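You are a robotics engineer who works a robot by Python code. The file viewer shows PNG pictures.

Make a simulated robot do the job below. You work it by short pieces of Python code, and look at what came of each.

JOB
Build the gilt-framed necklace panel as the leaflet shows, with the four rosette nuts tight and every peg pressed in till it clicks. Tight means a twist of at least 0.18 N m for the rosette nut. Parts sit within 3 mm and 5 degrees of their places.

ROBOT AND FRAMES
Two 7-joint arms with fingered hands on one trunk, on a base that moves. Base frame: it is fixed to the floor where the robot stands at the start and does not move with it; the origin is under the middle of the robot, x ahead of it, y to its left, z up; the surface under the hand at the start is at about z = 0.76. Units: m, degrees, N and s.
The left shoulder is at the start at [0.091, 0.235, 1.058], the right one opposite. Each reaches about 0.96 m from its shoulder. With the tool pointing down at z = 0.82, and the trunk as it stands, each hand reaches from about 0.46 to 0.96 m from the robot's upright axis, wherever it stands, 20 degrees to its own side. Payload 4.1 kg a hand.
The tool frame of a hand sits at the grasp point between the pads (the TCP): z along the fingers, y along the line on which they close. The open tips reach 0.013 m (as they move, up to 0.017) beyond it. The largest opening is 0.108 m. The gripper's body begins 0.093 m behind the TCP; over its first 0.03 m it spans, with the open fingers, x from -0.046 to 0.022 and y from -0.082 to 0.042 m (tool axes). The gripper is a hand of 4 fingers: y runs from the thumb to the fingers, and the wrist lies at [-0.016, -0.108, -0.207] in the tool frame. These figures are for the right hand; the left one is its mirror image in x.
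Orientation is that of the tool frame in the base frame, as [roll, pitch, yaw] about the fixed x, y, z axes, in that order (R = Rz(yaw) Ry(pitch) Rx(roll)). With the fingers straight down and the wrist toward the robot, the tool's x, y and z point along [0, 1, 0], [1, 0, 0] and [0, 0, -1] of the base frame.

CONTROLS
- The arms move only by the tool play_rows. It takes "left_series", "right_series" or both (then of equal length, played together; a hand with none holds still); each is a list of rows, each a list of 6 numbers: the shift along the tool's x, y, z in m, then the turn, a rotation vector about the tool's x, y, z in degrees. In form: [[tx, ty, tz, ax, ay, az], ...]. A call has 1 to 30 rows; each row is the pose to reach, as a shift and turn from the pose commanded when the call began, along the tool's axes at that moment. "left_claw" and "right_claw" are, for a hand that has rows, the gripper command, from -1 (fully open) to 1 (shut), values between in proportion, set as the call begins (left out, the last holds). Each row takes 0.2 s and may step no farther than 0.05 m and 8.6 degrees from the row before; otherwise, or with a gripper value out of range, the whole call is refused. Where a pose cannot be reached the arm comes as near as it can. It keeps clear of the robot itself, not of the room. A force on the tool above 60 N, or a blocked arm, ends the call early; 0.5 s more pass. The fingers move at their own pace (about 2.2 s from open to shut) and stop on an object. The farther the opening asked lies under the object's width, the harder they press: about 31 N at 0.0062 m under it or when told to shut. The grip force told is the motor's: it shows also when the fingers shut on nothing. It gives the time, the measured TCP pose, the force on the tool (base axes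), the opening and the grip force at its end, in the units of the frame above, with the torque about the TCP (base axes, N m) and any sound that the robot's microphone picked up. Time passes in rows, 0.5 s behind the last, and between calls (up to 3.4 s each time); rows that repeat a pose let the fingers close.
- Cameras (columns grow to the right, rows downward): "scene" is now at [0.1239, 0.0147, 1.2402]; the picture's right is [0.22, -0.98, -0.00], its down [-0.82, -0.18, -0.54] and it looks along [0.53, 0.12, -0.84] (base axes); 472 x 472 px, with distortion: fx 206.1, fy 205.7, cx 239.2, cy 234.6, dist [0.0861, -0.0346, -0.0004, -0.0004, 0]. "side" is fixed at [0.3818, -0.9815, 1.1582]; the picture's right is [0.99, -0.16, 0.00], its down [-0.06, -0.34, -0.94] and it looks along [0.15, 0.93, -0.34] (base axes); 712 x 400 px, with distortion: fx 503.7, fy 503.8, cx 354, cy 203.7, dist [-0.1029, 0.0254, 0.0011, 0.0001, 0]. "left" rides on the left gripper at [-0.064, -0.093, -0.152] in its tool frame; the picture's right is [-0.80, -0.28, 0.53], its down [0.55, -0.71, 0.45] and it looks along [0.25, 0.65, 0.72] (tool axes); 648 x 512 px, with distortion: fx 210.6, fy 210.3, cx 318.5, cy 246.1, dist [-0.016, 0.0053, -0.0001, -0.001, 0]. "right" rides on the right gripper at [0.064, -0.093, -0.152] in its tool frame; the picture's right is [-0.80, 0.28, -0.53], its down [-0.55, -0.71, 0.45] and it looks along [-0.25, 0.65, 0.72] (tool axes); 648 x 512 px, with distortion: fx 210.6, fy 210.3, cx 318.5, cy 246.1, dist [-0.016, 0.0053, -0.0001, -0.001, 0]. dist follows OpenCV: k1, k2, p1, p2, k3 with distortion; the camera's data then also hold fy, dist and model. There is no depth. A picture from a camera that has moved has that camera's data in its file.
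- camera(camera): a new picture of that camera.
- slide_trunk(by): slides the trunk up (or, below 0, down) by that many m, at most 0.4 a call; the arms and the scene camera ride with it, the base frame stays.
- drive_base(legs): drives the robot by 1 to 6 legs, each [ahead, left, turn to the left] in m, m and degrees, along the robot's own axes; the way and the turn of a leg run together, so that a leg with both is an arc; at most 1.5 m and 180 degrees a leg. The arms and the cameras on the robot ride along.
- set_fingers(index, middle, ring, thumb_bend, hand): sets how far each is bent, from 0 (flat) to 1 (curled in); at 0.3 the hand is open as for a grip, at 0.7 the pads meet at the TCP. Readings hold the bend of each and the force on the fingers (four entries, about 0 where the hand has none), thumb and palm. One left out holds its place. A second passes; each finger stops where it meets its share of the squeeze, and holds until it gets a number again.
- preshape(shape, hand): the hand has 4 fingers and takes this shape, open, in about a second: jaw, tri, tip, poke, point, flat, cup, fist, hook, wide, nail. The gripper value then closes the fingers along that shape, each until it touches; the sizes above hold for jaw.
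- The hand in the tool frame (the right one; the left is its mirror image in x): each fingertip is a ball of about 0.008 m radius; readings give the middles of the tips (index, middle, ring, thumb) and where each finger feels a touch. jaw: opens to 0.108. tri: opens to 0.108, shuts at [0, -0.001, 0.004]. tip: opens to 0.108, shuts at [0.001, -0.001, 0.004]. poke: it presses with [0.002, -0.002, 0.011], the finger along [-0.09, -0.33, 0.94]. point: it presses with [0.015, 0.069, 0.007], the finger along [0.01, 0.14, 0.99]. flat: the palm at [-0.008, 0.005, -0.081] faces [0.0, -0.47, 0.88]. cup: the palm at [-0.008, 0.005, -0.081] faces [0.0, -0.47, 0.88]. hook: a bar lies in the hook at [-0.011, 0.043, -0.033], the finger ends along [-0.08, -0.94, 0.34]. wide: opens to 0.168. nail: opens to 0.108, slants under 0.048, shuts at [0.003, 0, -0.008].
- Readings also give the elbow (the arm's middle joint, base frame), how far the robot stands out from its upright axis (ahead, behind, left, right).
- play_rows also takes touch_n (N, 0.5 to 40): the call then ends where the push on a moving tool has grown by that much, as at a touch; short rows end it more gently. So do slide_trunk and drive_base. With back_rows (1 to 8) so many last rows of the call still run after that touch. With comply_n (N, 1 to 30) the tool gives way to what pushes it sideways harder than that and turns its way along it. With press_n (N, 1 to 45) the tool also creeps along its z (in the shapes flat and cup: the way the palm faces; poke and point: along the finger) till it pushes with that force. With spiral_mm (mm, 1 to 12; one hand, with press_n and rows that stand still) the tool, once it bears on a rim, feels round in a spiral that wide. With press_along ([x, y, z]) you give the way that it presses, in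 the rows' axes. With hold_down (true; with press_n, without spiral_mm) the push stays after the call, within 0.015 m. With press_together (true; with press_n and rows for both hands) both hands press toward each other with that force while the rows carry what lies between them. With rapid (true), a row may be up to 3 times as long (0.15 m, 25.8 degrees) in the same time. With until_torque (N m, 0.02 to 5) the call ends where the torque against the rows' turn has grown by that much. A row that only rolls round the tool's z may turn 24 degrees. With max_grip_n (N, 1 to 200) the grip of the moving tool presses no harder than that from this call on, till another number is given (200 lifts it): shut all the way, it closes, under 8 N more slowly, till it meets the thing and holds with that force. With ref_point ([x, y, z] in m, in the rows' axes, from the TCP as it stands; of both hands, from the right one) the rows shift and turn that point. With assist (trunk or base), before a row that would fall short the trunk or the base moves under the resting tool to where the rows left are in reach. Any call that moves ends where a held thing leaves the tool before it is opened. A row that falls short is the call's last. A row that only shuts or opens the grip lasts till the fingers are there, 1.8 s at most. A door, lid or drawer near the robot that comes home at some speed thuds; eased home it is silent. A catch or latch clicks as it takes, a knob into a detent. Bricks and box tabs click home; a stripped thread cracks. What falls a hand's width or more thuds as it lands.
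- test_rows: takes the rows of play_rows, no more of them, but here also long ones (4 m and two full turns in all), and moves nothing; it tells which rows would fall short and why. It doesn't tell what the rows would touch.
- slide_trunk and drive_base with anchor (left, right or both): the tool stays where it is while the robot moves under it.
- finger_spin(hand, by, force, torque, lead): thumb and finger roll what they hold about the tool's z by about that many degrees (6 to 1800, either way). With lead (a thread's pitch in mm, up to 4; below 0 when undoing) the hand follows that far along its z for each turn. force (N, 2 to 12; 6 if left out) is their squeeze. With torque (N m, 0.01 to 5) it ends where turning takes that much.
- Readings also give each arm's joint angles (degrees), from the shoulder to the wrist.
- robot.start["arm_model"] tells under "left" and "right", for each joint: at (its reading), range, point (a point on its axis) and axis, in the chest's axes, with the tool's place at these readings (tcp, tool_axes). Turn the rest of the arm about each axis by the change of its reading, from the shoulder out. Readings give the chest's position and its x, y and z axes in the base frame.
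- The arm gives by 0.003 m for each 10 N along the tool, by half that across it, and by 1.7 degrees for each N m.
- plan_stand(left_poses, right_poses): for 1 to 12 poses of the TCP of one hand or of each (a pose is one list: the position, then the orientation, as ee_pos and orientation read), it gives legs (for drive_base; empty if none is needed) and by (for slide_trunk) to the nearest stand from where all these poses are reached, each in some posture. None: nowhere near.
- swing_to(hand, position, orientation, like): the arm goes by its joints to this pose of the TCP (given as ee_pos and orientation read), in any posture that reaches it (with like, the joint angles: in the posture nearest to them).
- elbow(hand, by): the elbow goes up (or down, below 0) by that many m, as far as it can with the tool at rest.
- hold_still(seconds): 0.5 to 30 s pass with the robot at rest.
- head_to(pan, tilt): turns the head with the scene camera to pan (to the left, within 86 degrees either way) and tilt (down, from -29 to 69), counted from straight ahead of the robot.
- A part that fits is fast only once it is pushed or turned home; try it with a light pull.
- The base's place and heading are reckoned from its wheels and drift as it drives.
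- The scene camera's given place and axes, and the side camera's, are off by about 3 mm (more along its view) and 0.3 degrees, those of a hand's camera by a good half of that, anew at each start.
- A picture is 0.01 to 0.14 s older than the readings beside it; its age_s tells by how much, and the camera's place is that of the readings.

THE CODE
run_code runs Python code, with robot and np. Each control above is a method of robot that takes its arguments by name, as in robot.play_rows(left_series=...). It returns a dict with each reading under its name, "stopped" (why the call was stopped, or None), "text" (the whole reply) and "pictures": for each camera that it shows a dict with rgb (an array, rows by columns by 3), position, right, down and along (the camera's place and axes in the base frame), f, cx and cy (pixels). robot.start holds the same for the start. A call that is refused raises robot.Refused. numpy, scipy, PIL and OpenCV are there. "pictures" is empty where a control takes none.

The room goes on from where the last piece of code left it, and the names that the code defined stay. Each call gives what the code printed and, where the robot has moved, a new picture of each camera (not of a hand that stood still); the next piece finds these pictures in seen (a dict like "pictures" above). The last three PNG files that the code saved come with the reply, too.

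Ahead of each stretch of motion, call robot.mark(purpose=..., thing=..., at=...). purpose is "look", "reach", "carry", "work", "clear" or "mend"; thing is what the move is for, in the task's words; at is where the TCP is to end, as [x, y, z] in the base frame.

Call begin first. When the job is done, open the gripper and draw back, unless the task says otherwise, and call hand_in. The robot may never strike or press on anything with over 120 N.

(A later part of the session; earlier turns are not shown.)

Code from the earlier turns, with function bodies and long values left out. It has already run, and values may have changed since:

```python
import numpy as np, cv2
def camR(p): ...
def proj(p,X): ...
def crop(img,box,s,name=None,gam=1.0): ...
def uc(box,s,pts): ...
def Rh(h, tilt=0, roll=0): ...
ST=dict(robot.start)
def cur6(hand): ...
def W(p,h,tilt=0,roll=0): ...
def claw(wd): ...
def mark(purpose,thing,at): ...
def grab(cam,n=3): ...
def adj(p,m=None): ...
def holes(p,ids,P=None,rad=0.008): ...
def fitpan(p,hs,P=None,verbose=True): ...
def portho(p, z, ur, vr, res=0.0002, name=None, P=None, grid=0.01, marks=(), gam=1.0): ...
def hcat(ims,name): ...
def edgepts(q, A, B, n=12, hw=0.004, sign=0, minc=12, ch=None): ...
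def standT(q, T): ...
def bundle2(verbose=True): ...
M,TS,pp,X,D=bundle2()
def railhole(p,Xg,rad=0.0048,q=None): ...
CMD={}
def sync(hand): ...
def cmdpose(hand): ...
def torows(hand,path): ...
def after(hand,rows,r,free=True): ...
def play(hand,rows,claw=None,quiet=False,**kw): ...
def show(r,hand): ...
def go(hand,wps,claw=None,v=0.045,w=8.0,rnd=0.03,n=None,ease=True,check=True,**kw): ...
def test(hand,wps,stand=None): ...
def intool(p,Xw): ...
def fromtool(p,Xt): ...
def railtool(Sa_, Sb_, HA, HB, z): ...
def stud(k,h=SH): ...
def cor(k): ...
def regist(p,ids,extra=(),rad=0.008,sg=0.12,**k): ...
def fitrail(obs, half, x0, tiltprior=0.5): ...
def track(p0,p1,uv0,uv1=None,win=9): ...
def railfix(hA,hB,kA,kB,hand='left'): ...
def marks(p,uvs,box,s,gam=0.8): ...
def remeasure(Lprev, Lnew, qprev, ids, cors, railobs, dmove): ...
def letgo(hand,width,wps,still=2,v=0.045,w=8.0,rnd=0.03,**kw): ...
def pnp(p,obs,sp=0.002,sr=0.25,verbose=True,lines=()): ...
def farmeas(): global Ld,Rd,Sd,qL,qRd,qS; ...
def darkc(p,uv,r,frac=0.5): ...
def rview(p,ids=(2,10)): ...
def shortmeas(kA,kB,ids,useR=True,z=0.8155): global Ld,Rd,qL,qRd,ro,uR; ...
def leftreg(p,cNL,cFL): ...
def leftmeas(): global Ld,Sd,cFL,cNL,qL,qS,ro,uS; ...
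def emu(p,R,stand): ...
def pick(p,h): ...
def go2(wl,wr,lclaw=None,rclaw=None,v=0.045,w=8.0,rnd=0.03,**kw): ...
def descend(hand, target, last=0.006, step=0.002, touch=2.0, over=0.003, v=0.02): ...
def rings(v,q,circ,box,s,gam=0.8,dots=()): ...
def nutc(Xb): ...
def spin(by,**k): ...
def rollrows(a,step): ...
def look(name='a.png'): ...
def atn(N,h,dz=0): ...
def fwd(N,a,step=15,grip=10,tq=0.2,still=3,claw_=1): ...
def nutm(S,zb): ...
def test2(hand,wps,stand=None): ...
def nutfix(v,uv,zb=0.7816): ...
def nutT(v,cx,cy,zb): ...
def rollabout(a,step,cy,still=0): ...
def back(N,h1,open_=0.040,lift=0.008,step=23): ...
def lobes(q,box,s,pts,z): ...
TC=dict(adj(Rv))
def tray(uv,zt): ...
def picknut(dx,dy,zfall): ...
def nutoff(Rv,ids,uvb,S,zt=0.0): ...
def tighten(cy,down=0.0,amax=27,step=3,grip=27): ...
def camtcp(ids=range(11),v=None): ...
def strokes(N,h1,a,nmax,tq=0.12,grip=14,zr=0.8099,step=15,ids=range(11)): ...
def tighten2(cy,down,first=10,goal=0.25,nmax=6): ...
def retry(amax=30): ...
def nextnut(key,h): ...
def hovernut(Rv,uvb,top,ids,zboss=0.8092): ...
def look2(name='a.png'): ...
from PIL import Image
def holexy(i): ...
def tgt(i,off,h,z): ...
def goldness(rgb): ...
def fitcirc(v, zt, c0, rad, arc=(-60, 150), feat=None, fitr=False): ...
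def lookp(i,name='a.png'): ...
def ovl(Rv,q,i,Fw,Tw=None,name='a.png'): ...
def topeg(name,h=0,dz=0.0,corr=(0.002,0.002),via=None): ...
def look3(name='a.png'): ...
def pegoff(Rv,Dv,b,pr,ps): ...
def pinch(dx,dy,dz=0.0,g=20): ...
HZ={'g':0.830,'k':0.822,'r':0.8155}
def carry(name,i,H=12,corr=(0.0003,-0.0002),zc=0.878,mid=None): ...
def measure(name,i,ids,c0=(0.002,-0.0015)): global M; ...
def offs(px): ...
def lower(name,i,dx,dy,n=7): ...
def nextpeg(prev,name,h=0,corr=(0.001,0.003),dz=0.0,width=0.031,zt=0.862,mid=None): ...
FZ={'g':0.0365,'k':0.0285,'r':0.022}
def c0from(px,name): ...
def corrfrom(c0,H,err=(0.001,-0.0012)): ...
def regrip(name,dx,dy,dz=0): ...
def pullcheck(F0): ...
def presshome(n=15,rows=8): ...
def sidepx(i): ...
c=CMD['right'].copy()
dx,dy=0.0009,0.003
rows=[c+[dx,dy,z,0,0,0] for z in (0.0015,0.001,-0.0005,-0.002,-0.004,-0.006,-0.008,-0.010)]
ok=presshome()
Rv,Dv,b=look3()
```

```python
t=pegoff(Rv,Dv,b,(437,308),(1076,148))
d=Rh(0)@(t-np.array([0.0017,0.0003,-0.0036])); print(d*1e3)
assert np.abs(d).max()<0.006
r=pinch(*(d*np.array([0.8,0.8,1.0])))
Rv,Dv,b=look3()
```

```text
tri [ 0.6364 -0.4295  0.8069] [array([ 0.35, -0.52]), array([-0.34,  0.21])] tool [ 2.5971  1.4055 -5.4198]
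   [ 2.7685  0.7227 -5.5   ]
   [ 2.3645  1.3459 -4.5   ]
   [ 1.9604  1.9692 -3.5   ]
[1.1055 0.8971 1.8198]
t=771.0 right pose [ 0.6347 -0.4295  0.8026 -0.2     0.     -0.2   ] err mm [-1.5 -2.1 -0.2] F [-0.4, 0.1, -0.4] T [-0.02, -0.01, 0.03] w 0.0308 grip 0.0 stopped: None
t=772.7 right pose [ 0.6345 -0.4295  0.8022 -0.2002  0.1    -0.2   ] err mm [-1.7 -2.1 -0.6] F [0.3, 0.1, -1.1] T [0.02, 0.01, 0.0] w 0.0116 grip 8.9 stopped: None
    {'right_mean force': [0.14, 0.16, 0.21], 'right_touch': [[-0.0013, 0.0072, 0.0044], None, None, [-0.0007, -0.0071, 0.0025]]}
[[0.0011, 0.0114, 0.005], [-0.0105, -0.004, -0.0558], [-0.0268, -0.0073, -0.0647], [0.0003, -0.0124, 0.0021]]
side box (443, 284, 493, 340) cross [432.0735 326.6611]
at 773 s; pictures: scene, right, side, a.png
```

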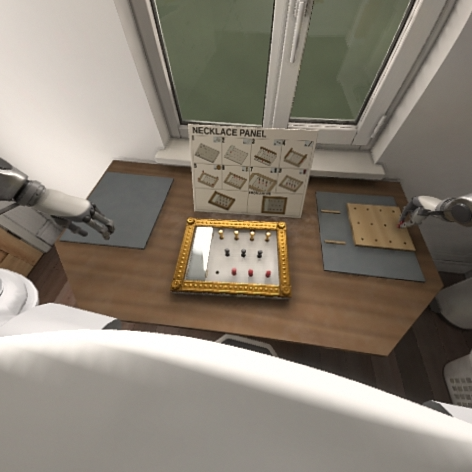

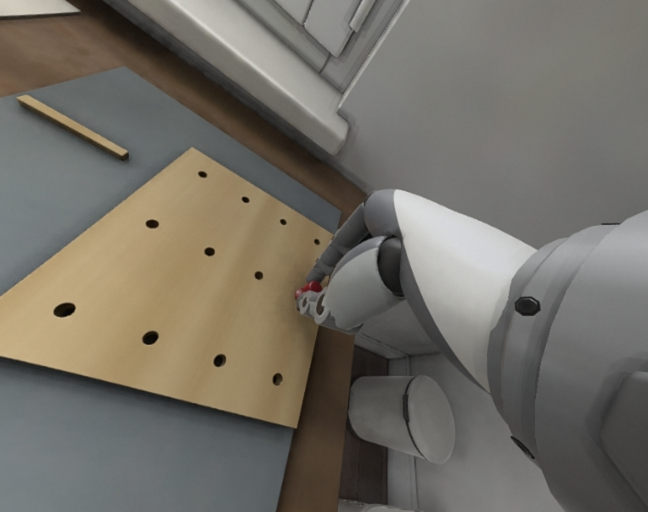

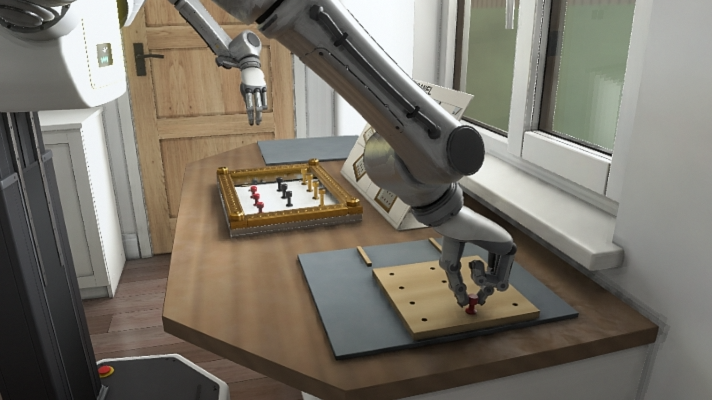

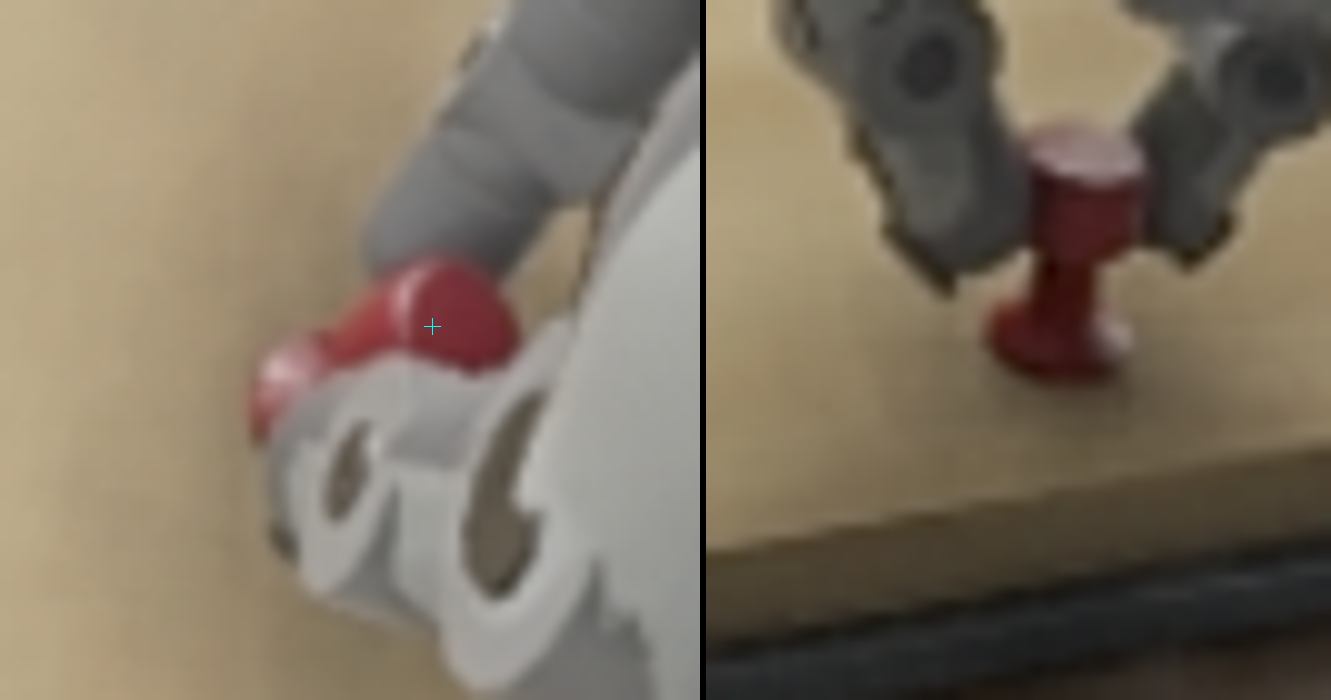

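```python
r=regrip('r2',0.0,-0.0016)
Rv,Dv,b=look3()
```

```text
t=774.0 right pose [ 0.6346 -0.4312  0.8023 -0.2001  0.1    -0.1   ] err mm [-1.6 -2.2 -0.5] F [-0.8, 0.1, 0.9] T [0.03, 0.0, 0.0] w 0.0213 grip 0.0 stopped: None
t=775.3 right pose [ 0.6347 -0.4313  0.8021 -0.2     0.     -0.2   ] err mm [-1.5 -2.3 -0.7] F [0.3, -0.3, 0.3] T [-0.03, -0.05, -0.01] w 0.008 grip 19.9 stopped: None
    {'right_mean force': [0.41, -0.16, 0.15], 'right_touch': [[0.0024, 0.007, 0.0055], None, None, [0.0004, -0.0081, 0.0024]]}
[[0.0028, 0.011, 0.005], [-0.009, -0.0034, -0.0572], [-0.0268, -0.0074, -0.0646], [0.0001, -0.0132, 0.0035]] [18.8, 0.1, 0.1, 0.0, 17.8, 0.0]
side box (444, 285, 494, 341) cross [432.0735 326.6611]
at 775 s; pictures: scene, right, side, a.png
```

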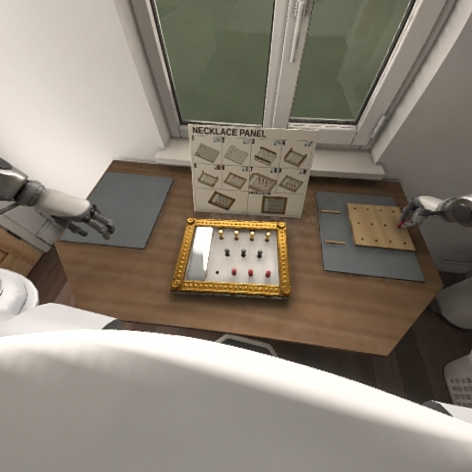

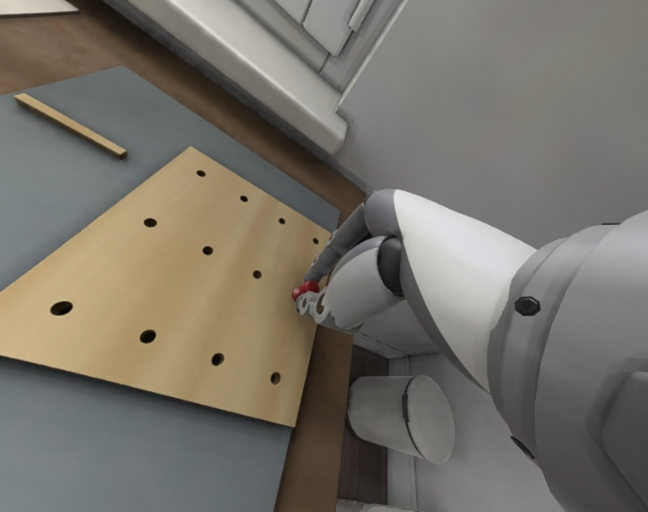

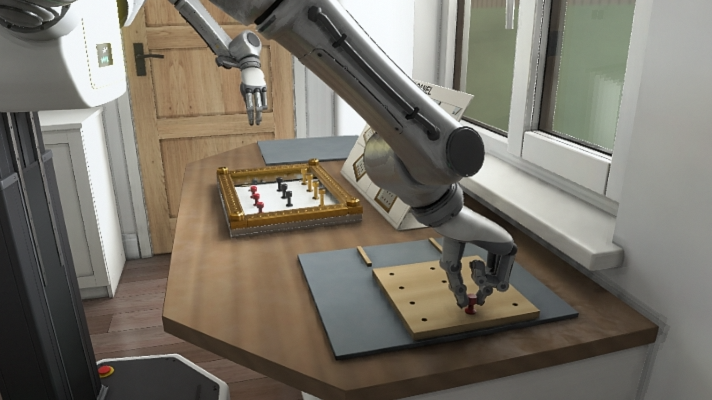

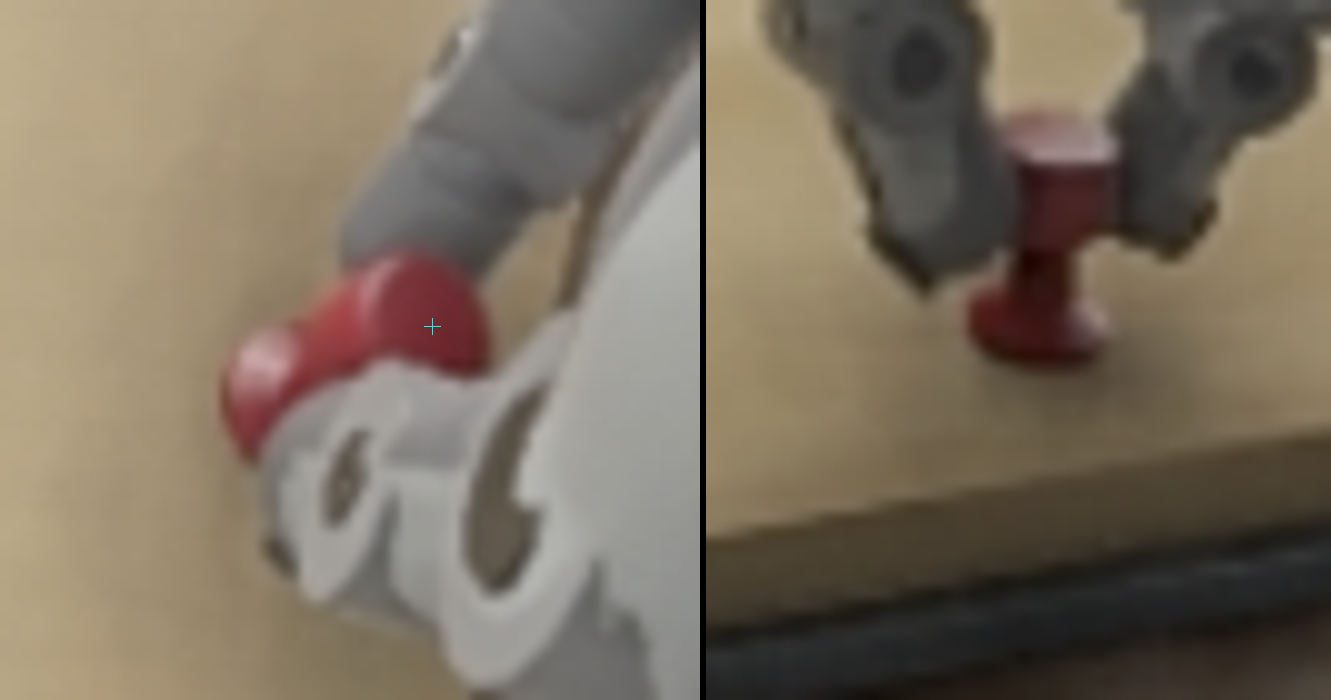

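```python
c0=c0from((294,405),'r2')
HZ['r']=0.8168
r=carry('r2',7,corr=corrfrom(c0,12,err=(0.0,-0.0015)),zc=0.864,mid=[W((0.47,-0.15,0.866),7)])
def measure2(name,i,c0):
    global M
    Rv=grab('right',3); Dv=grab('side',5); q=adj(Rv)
    Rt=camR(q).T@camR(TC); tcp=q['position']-Rt@TC['position']; hx=holexy(i)
    Fw=tcp+Rt@np.array([c0[0],c0[1],FZ[name[0]]])
    circ=[(Fw,0.008,(255,0,0)),(hx,0.00575,(0,255,0)),(hx+[0,0,Fw[2]-hx[2]],0.008,(0,255,255))]
    a=rings(Rv,q,circ,np.array((275,275,325,320)),16,gam=0.8)
    uv=proj(adj(Dv),hx+[0,0,0.02]); b=(int(uv[0])-14,int(uv[1])-18,int(uv[0])+14,int(uv[1])+18)
    hcat([a,crop(Dv['rgb'],b,20,gam=0.8)],'a.png')
    print('tcp',tcp,'reading',cur6('right')[:3],'flange-hole mm',(Fw-hx)*1e3)
    print('red centre',(proj(q,Fw)+0.5-[275,275])*16,'cyan centre',(proj(q,hx+[0,0,Fw[2]-hx[2]])+0.5-[275,275])*16,'hole',(proj(q,hx)+0.5-[275,275])*16)
    M=dict(q=q,tcp=tcp,Rt=Rt,Fz=Fw[2],hx=hx,Rv=Rv,Dv=Dv,b=b)
measure2('r2',7,c0); sidepx(7)
```

```text
c0 [ 2.0487  0.3279 22.    ]
t=780.4 right pose [ 0.3244  0.1604  0.8148 11.8998 -0.1     0.2   ] err mm [-0.7 -0.7 -2. ] F [-0.9, -0.4, -0.3] T [-0.04, 0.02, 0.01] w 0.008 grip 21.0 stopped: None
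    {'right_touch': [[0.0008, 0.007, 0.0039], None, None, [-0.0004, -0.0076, 0.003]]}
19 rows
tcp [0.3239 0.1601 0.8148] reading [0.3244 0.1604 0.8148] flange-hole mm [-1.1358  0.6157 13.2381]
red centre [390.4 328. ] cyan centre [407.5416 320.7651] hole [309.2789 380.4498]
0 [1089.7513  526.9298]
0.007 [1085.5187  470.7566]
0.014 [1081.2827  414.363 ]
at 780 s; pictures: scene, right, side, a.png
```

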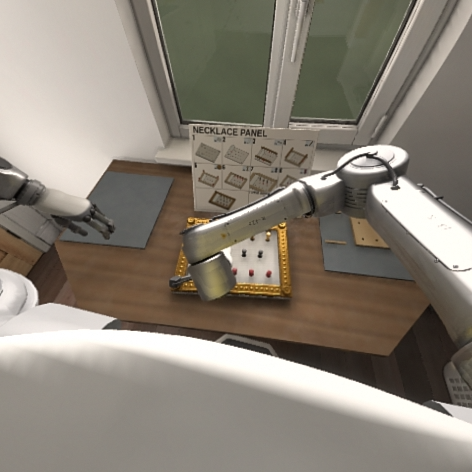

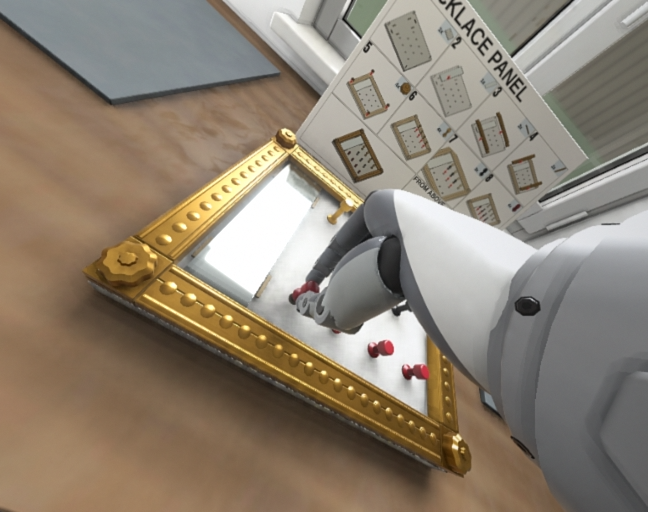

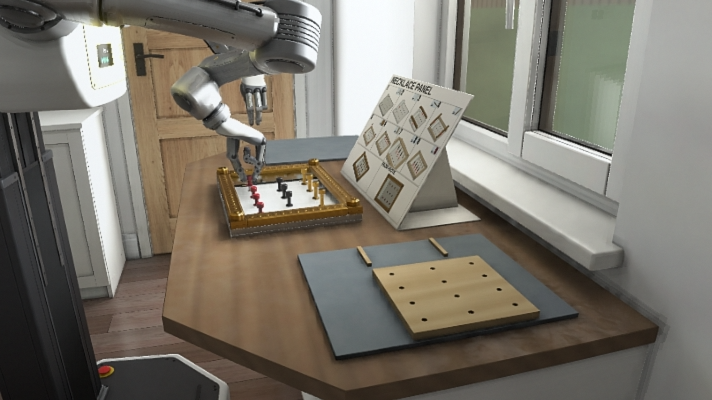

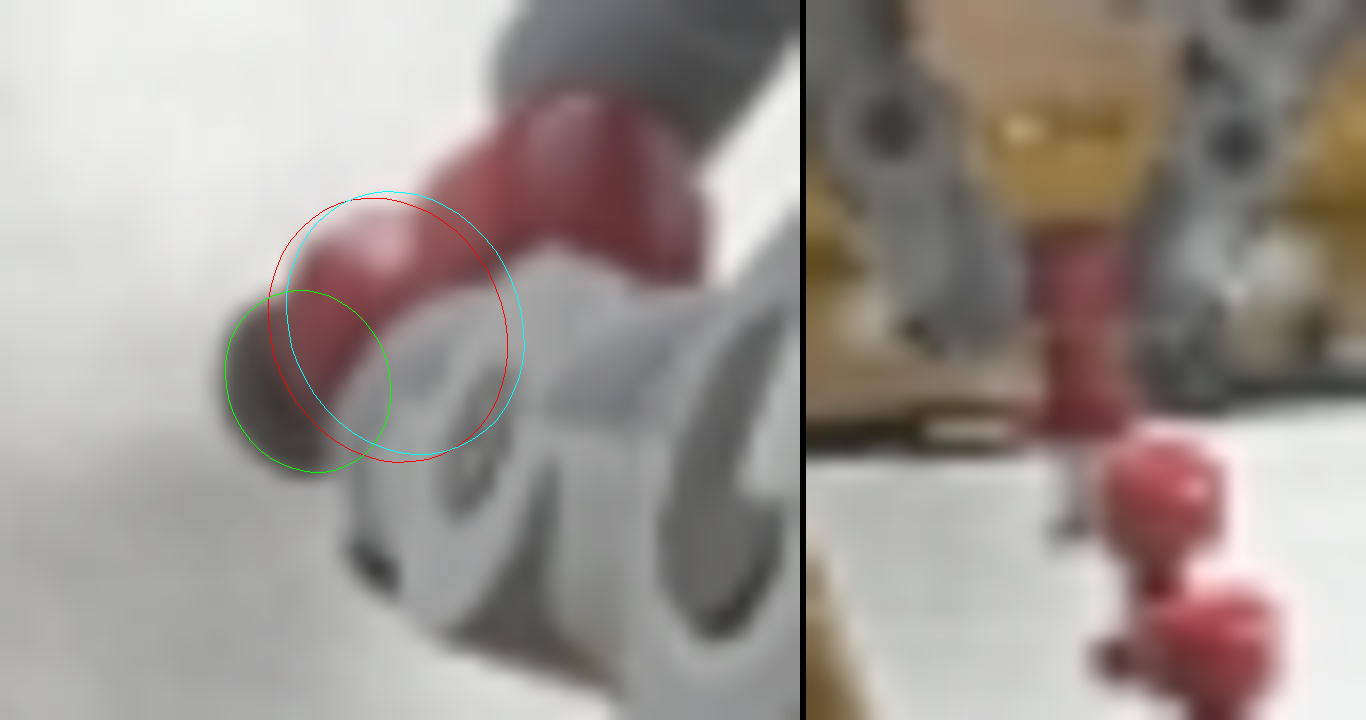

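```python
HZ['r']=0.8155
r=lower('r2',7,0.0006,0.0003,n=8)
measure2('r2',7,tray(uc((275,275),16,(402,335)),0.022)[:2]); sidepx(7)
```

```text
t=782.2 right pose [ 0.3269  0.1602  0.8103 11.8998 -0.1     0.2   ] err mm [0. 0. 0.] F [-1.0, -1.2, -0.4] T [0.01, 0.02, 0.0] w 0.008 grip 19.8 stopped: stopped in row 6 (right hand): the force on the tool changed by as much as was asked; the commanded pose now lies on the row's line, as far along as the tool got
    {'right_touch': [[0.001, 0.0068, 0.0037], None, None, [0.0001, -0.008, 0.0024]]}
tcp [0.3263 0.1592 0.8087] reading [0.3269 0.1602 0.8103] flange-hole mm [ 1.4166 -1.1025  7.1548]
red centre [402. 335.] cyan centre [376.3308 340.4573] hole [322.5909 373.1344]
0 [1089.7513  526.9298]
0.007 [1085.5187  470.7566]
0.014 [1081.2827  414.363 ]
at 782 s; pictures: scene, right, side, a.png
```

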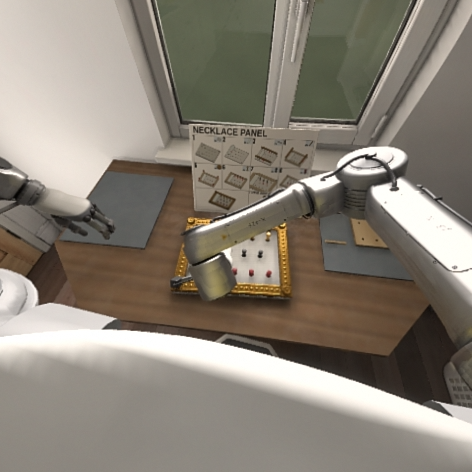

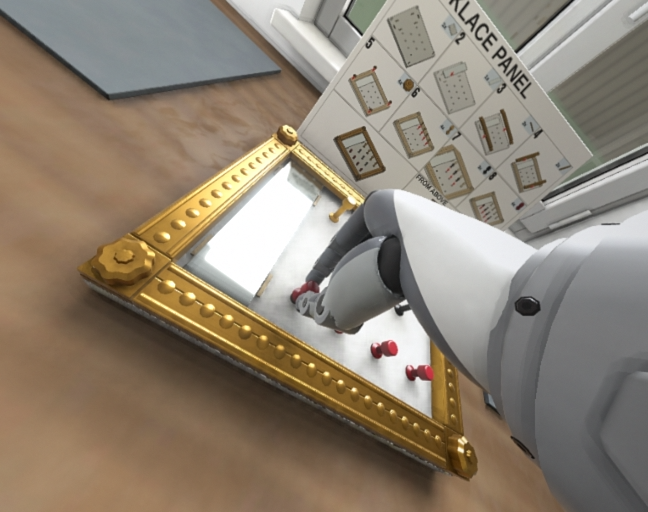

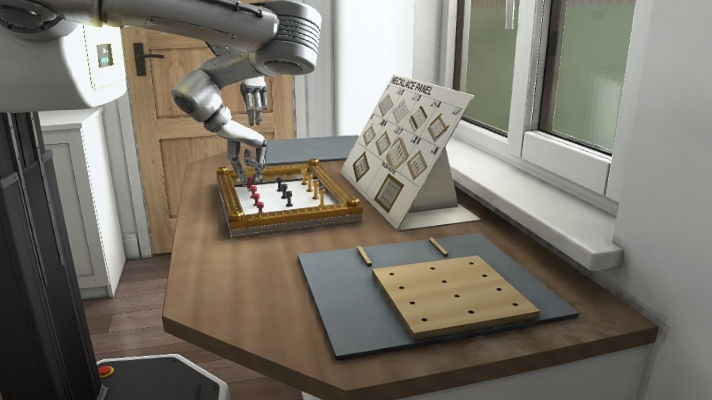

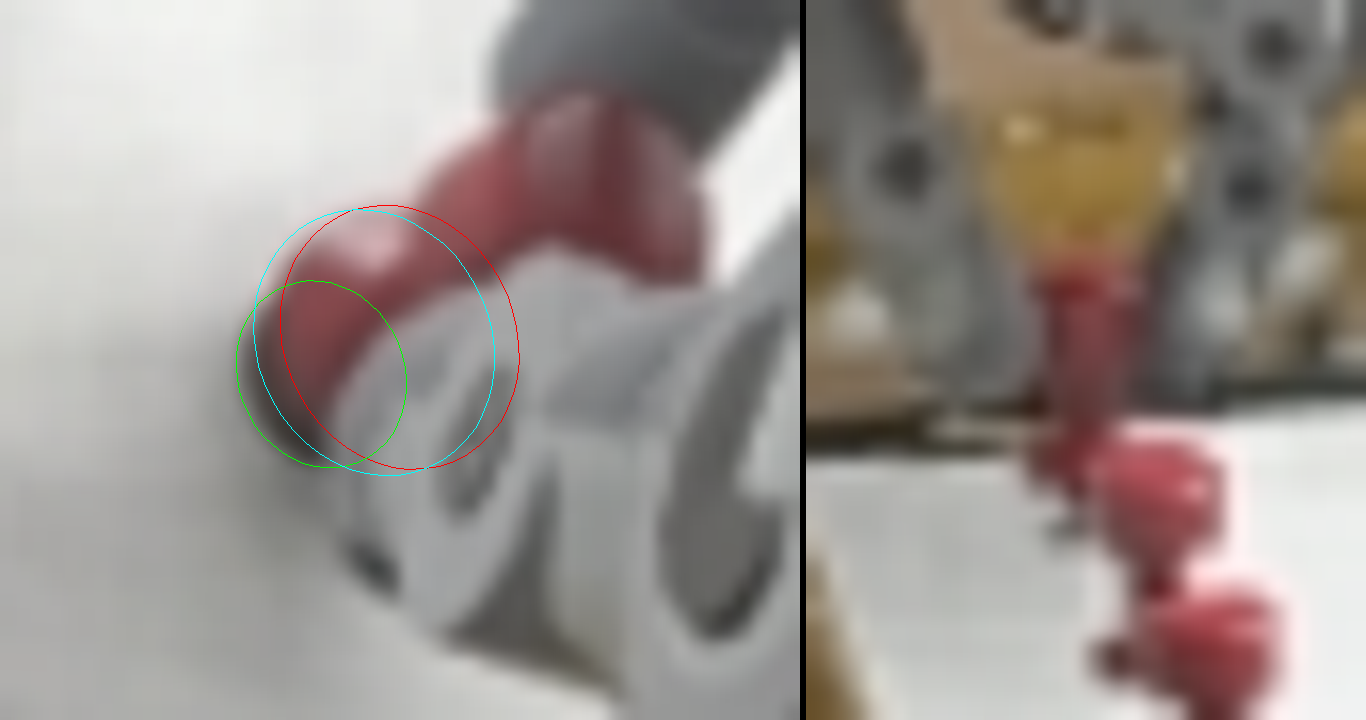

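```python
ok=presshome(); print(ok)
measure2('r2',7,tray(uc((275,275),16,(388,340)),0.022)[:2]); sidepx(7)
```

```text
t=784.0 right pose [ 0.3257  0.1602  0.8013 11.8998 -0.1     0.2   ] err mm [0. 0. 0.] F [-0.4, -0.9, 11.5] T [0.0, 0.06, 0.0] w 0.0084 grip 20.2 stopped: None
    {'right_mean force': [-0.93, -0.46, 9.15], 'right_touch': [[0.0002, 0.0073, 0.004], None, None, [0.0002, -0.0081, 0.0033]], 'heard': 'snap'}
heard: snap z 0.8013
t=784.9 right pose [ 0.3264  0.1597  0.8031 11.9     0.      0.2   ] err mm [ 0.7 -0.5 -5.4] F [-2.2, -0.4, -1.8] T [-0.01, 0.04, -0.03] w 0.0084 grip 20.2 stopped: None
    {'right_mean force': [-2.42, -0.04, -1.6], 'right_touch': [[0.0019, 0.0071, 0.0039], None, None, [-0.0001, -0.0075, 0.0033]]}
pull -1.6 dz 0.0018000000000000238
False
tcp [0.3267 0.1581 0.8014] reading [0.3264 0.1597 0.8031] flange-hole mm [ 0.9263 -1.7115 -0.1917]
red centre [388. 340.] cyan centre [358.8545 332.6684] hole [360.3267 331.7649]
0 [1089.7513  526.9298]
0.007 [1085.5187  470.7566]
0.014 [1081.2827  414.363 ]
at 785 s; pictures: scene, right, side, a.png
```

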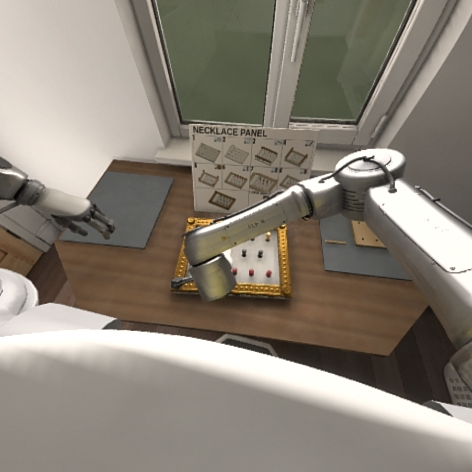

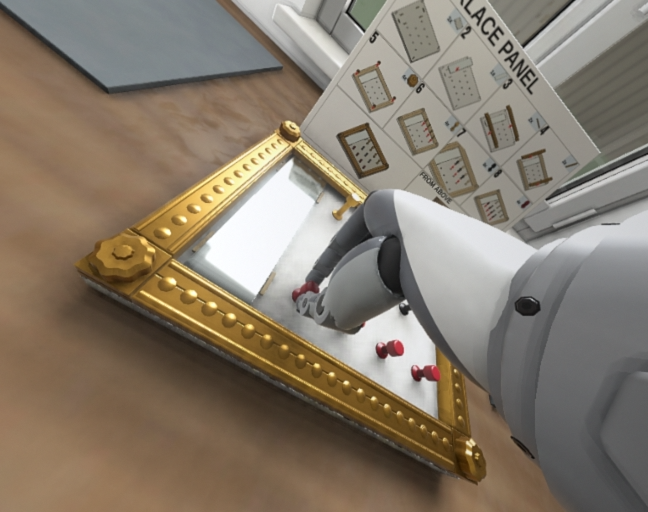

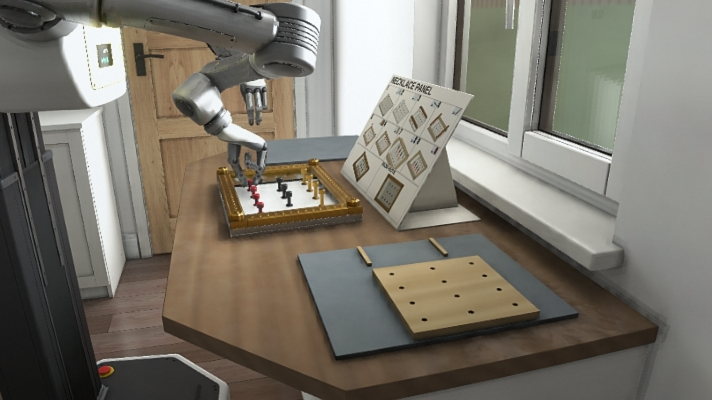

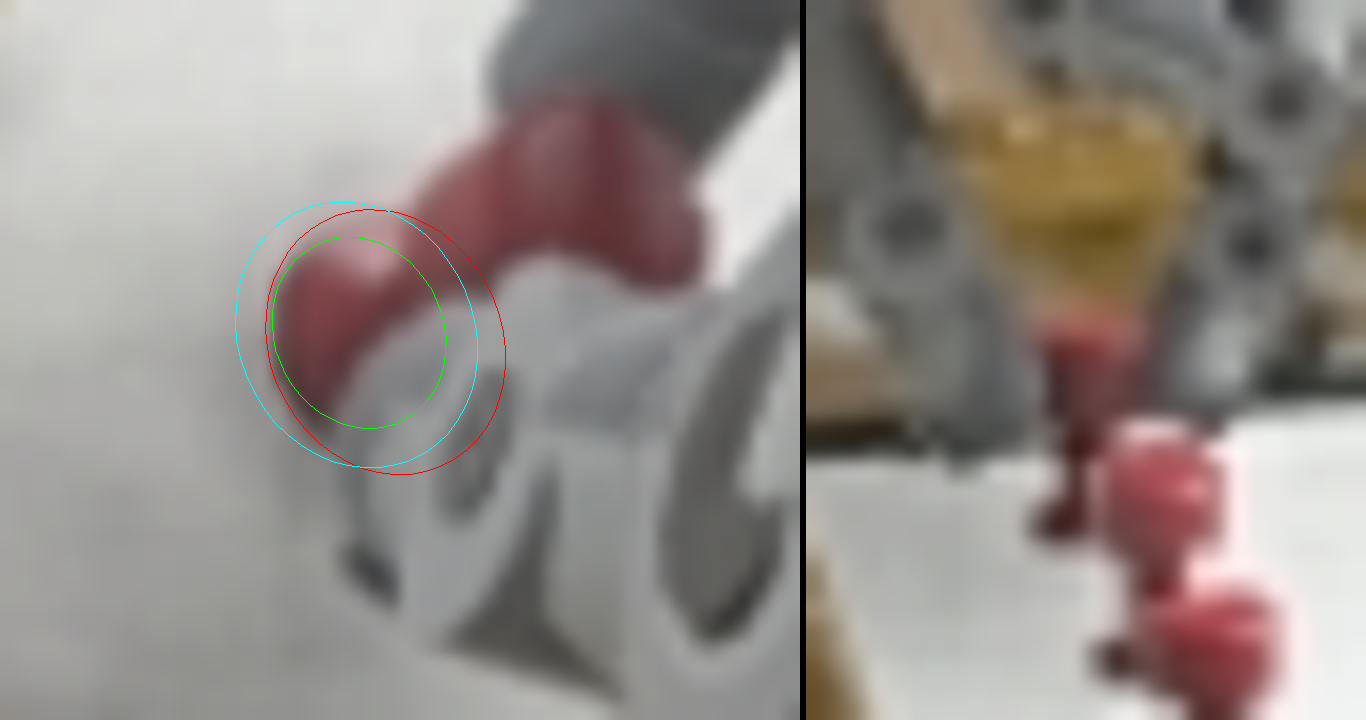

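```python
r=play('right',[[0,0,-0.0013,0,0,0]]*3)
measure2('r2',7,tray(uc((275,275),16,(388,340)),0.022)[:2])
```

```text
t=785.6 right pose [ 0.3263  0.1595  0.8035 11.9    -0.      0.1   ] err mm [ 0.4 -1.2 -2.5] F [-2.3, 0.9, -6.2] T [0.01, 0.0, 0.01] w 0.0083 grip 19.8 stopped: None
    {'right_mean force': [-2.17, 0.9, -5.73], 'right_touch': [[0.0014, 0.0081, 0.0035], None, None, [-0.0002, -0.008, 0.003]]}
tcp [0.3266 0.1579 0.8019] reading [0.3263 0.1595 0.8035] flange-hole mm [ 0.8518 -1.8907  0.2614]
red centre [388. 340.] cyan centre [357.282  329.7738] hole [355.2765 331.01  ]
at 786 s; pictures: scene, side, a.png
```

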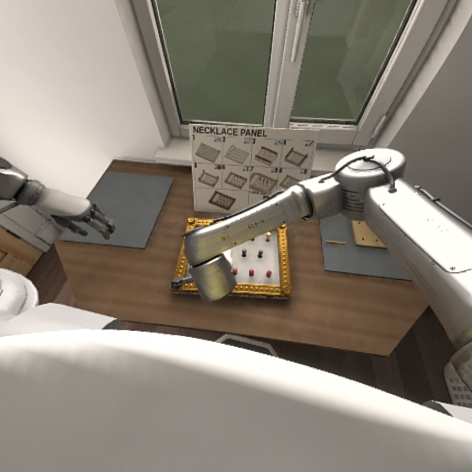

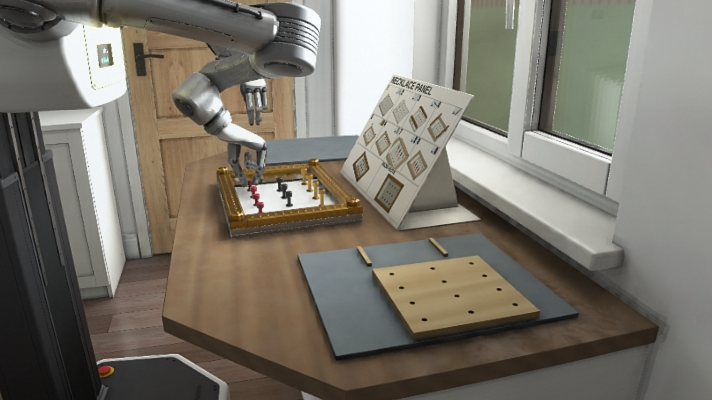

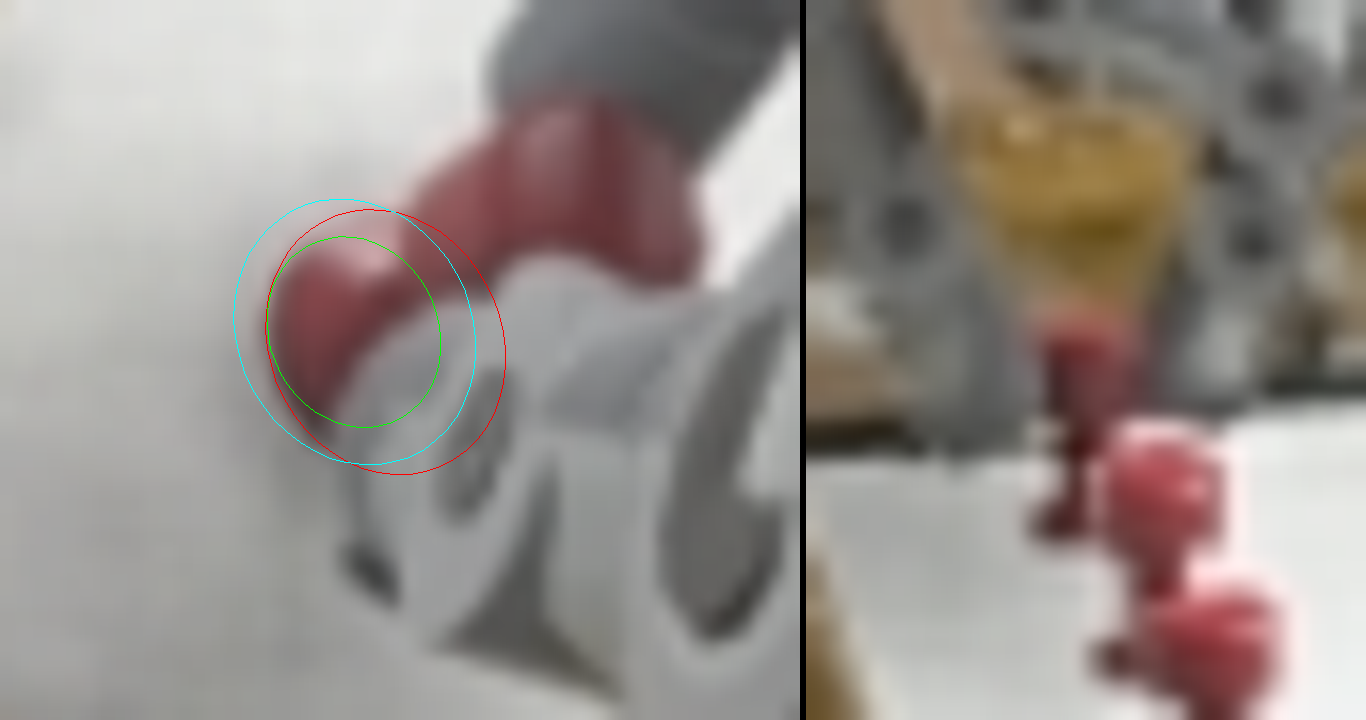

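```python
mark('clear','red peg',[0.42,-0.22,0.90])
c=CMD['right'].copy()
r=letgo('right',0.028,[c+[0,0,0.045,0,0,0]],still=2,v=0.025)
assert ST['right_width']>0.02 and not r['stopped']
r=go('right',[W((0.37,0.06,0.875),10),W((0.42,-0.22,0.90),10)],claw=claw(0.07),v=0.048)
S=grab('scene',4); Rv=grab('right',3); Lv=grab('left',3); Dv=grab('side',4)
hcat([crop(S['rgb'],(160,205,305,310),6,gam=0.9),crop(Dv['rgb'],(205,145,375,250),6,gam=0.9)],'a.png')
Image.fromarray(Rv['rgb']).resize((1296,1024),Image.LANCZOS).save('b.png')
Image.fromarray(Lv['rgb']).resize((1296,1024),Image.LANCZOS).save('c.png')
```

```text
t=789.1 right pose [ 0.3274  0.1604  0.8505 11.8998 -0.1     0.2   ] err mm [ 1.5 -0.3 -0.5] F [0.3, -0.1, 0.6] T [0.02, -0.01, 0.0] w 0.0282 grip 0.3 stopped: None
t=791.6 right pose [ 0.4213 -0.2212  0.9018 10.2002 -0.2    -0.1   ] err mm [ 1.3 -1.2  1.8] F [0.1, 0.0, 0.5] T [0.0, 0.01, -0.01] w 0.0737 grip 0.0 stopped: None
at 792 s; pictures: scene, right, side, a.png, b.png, c.png
```

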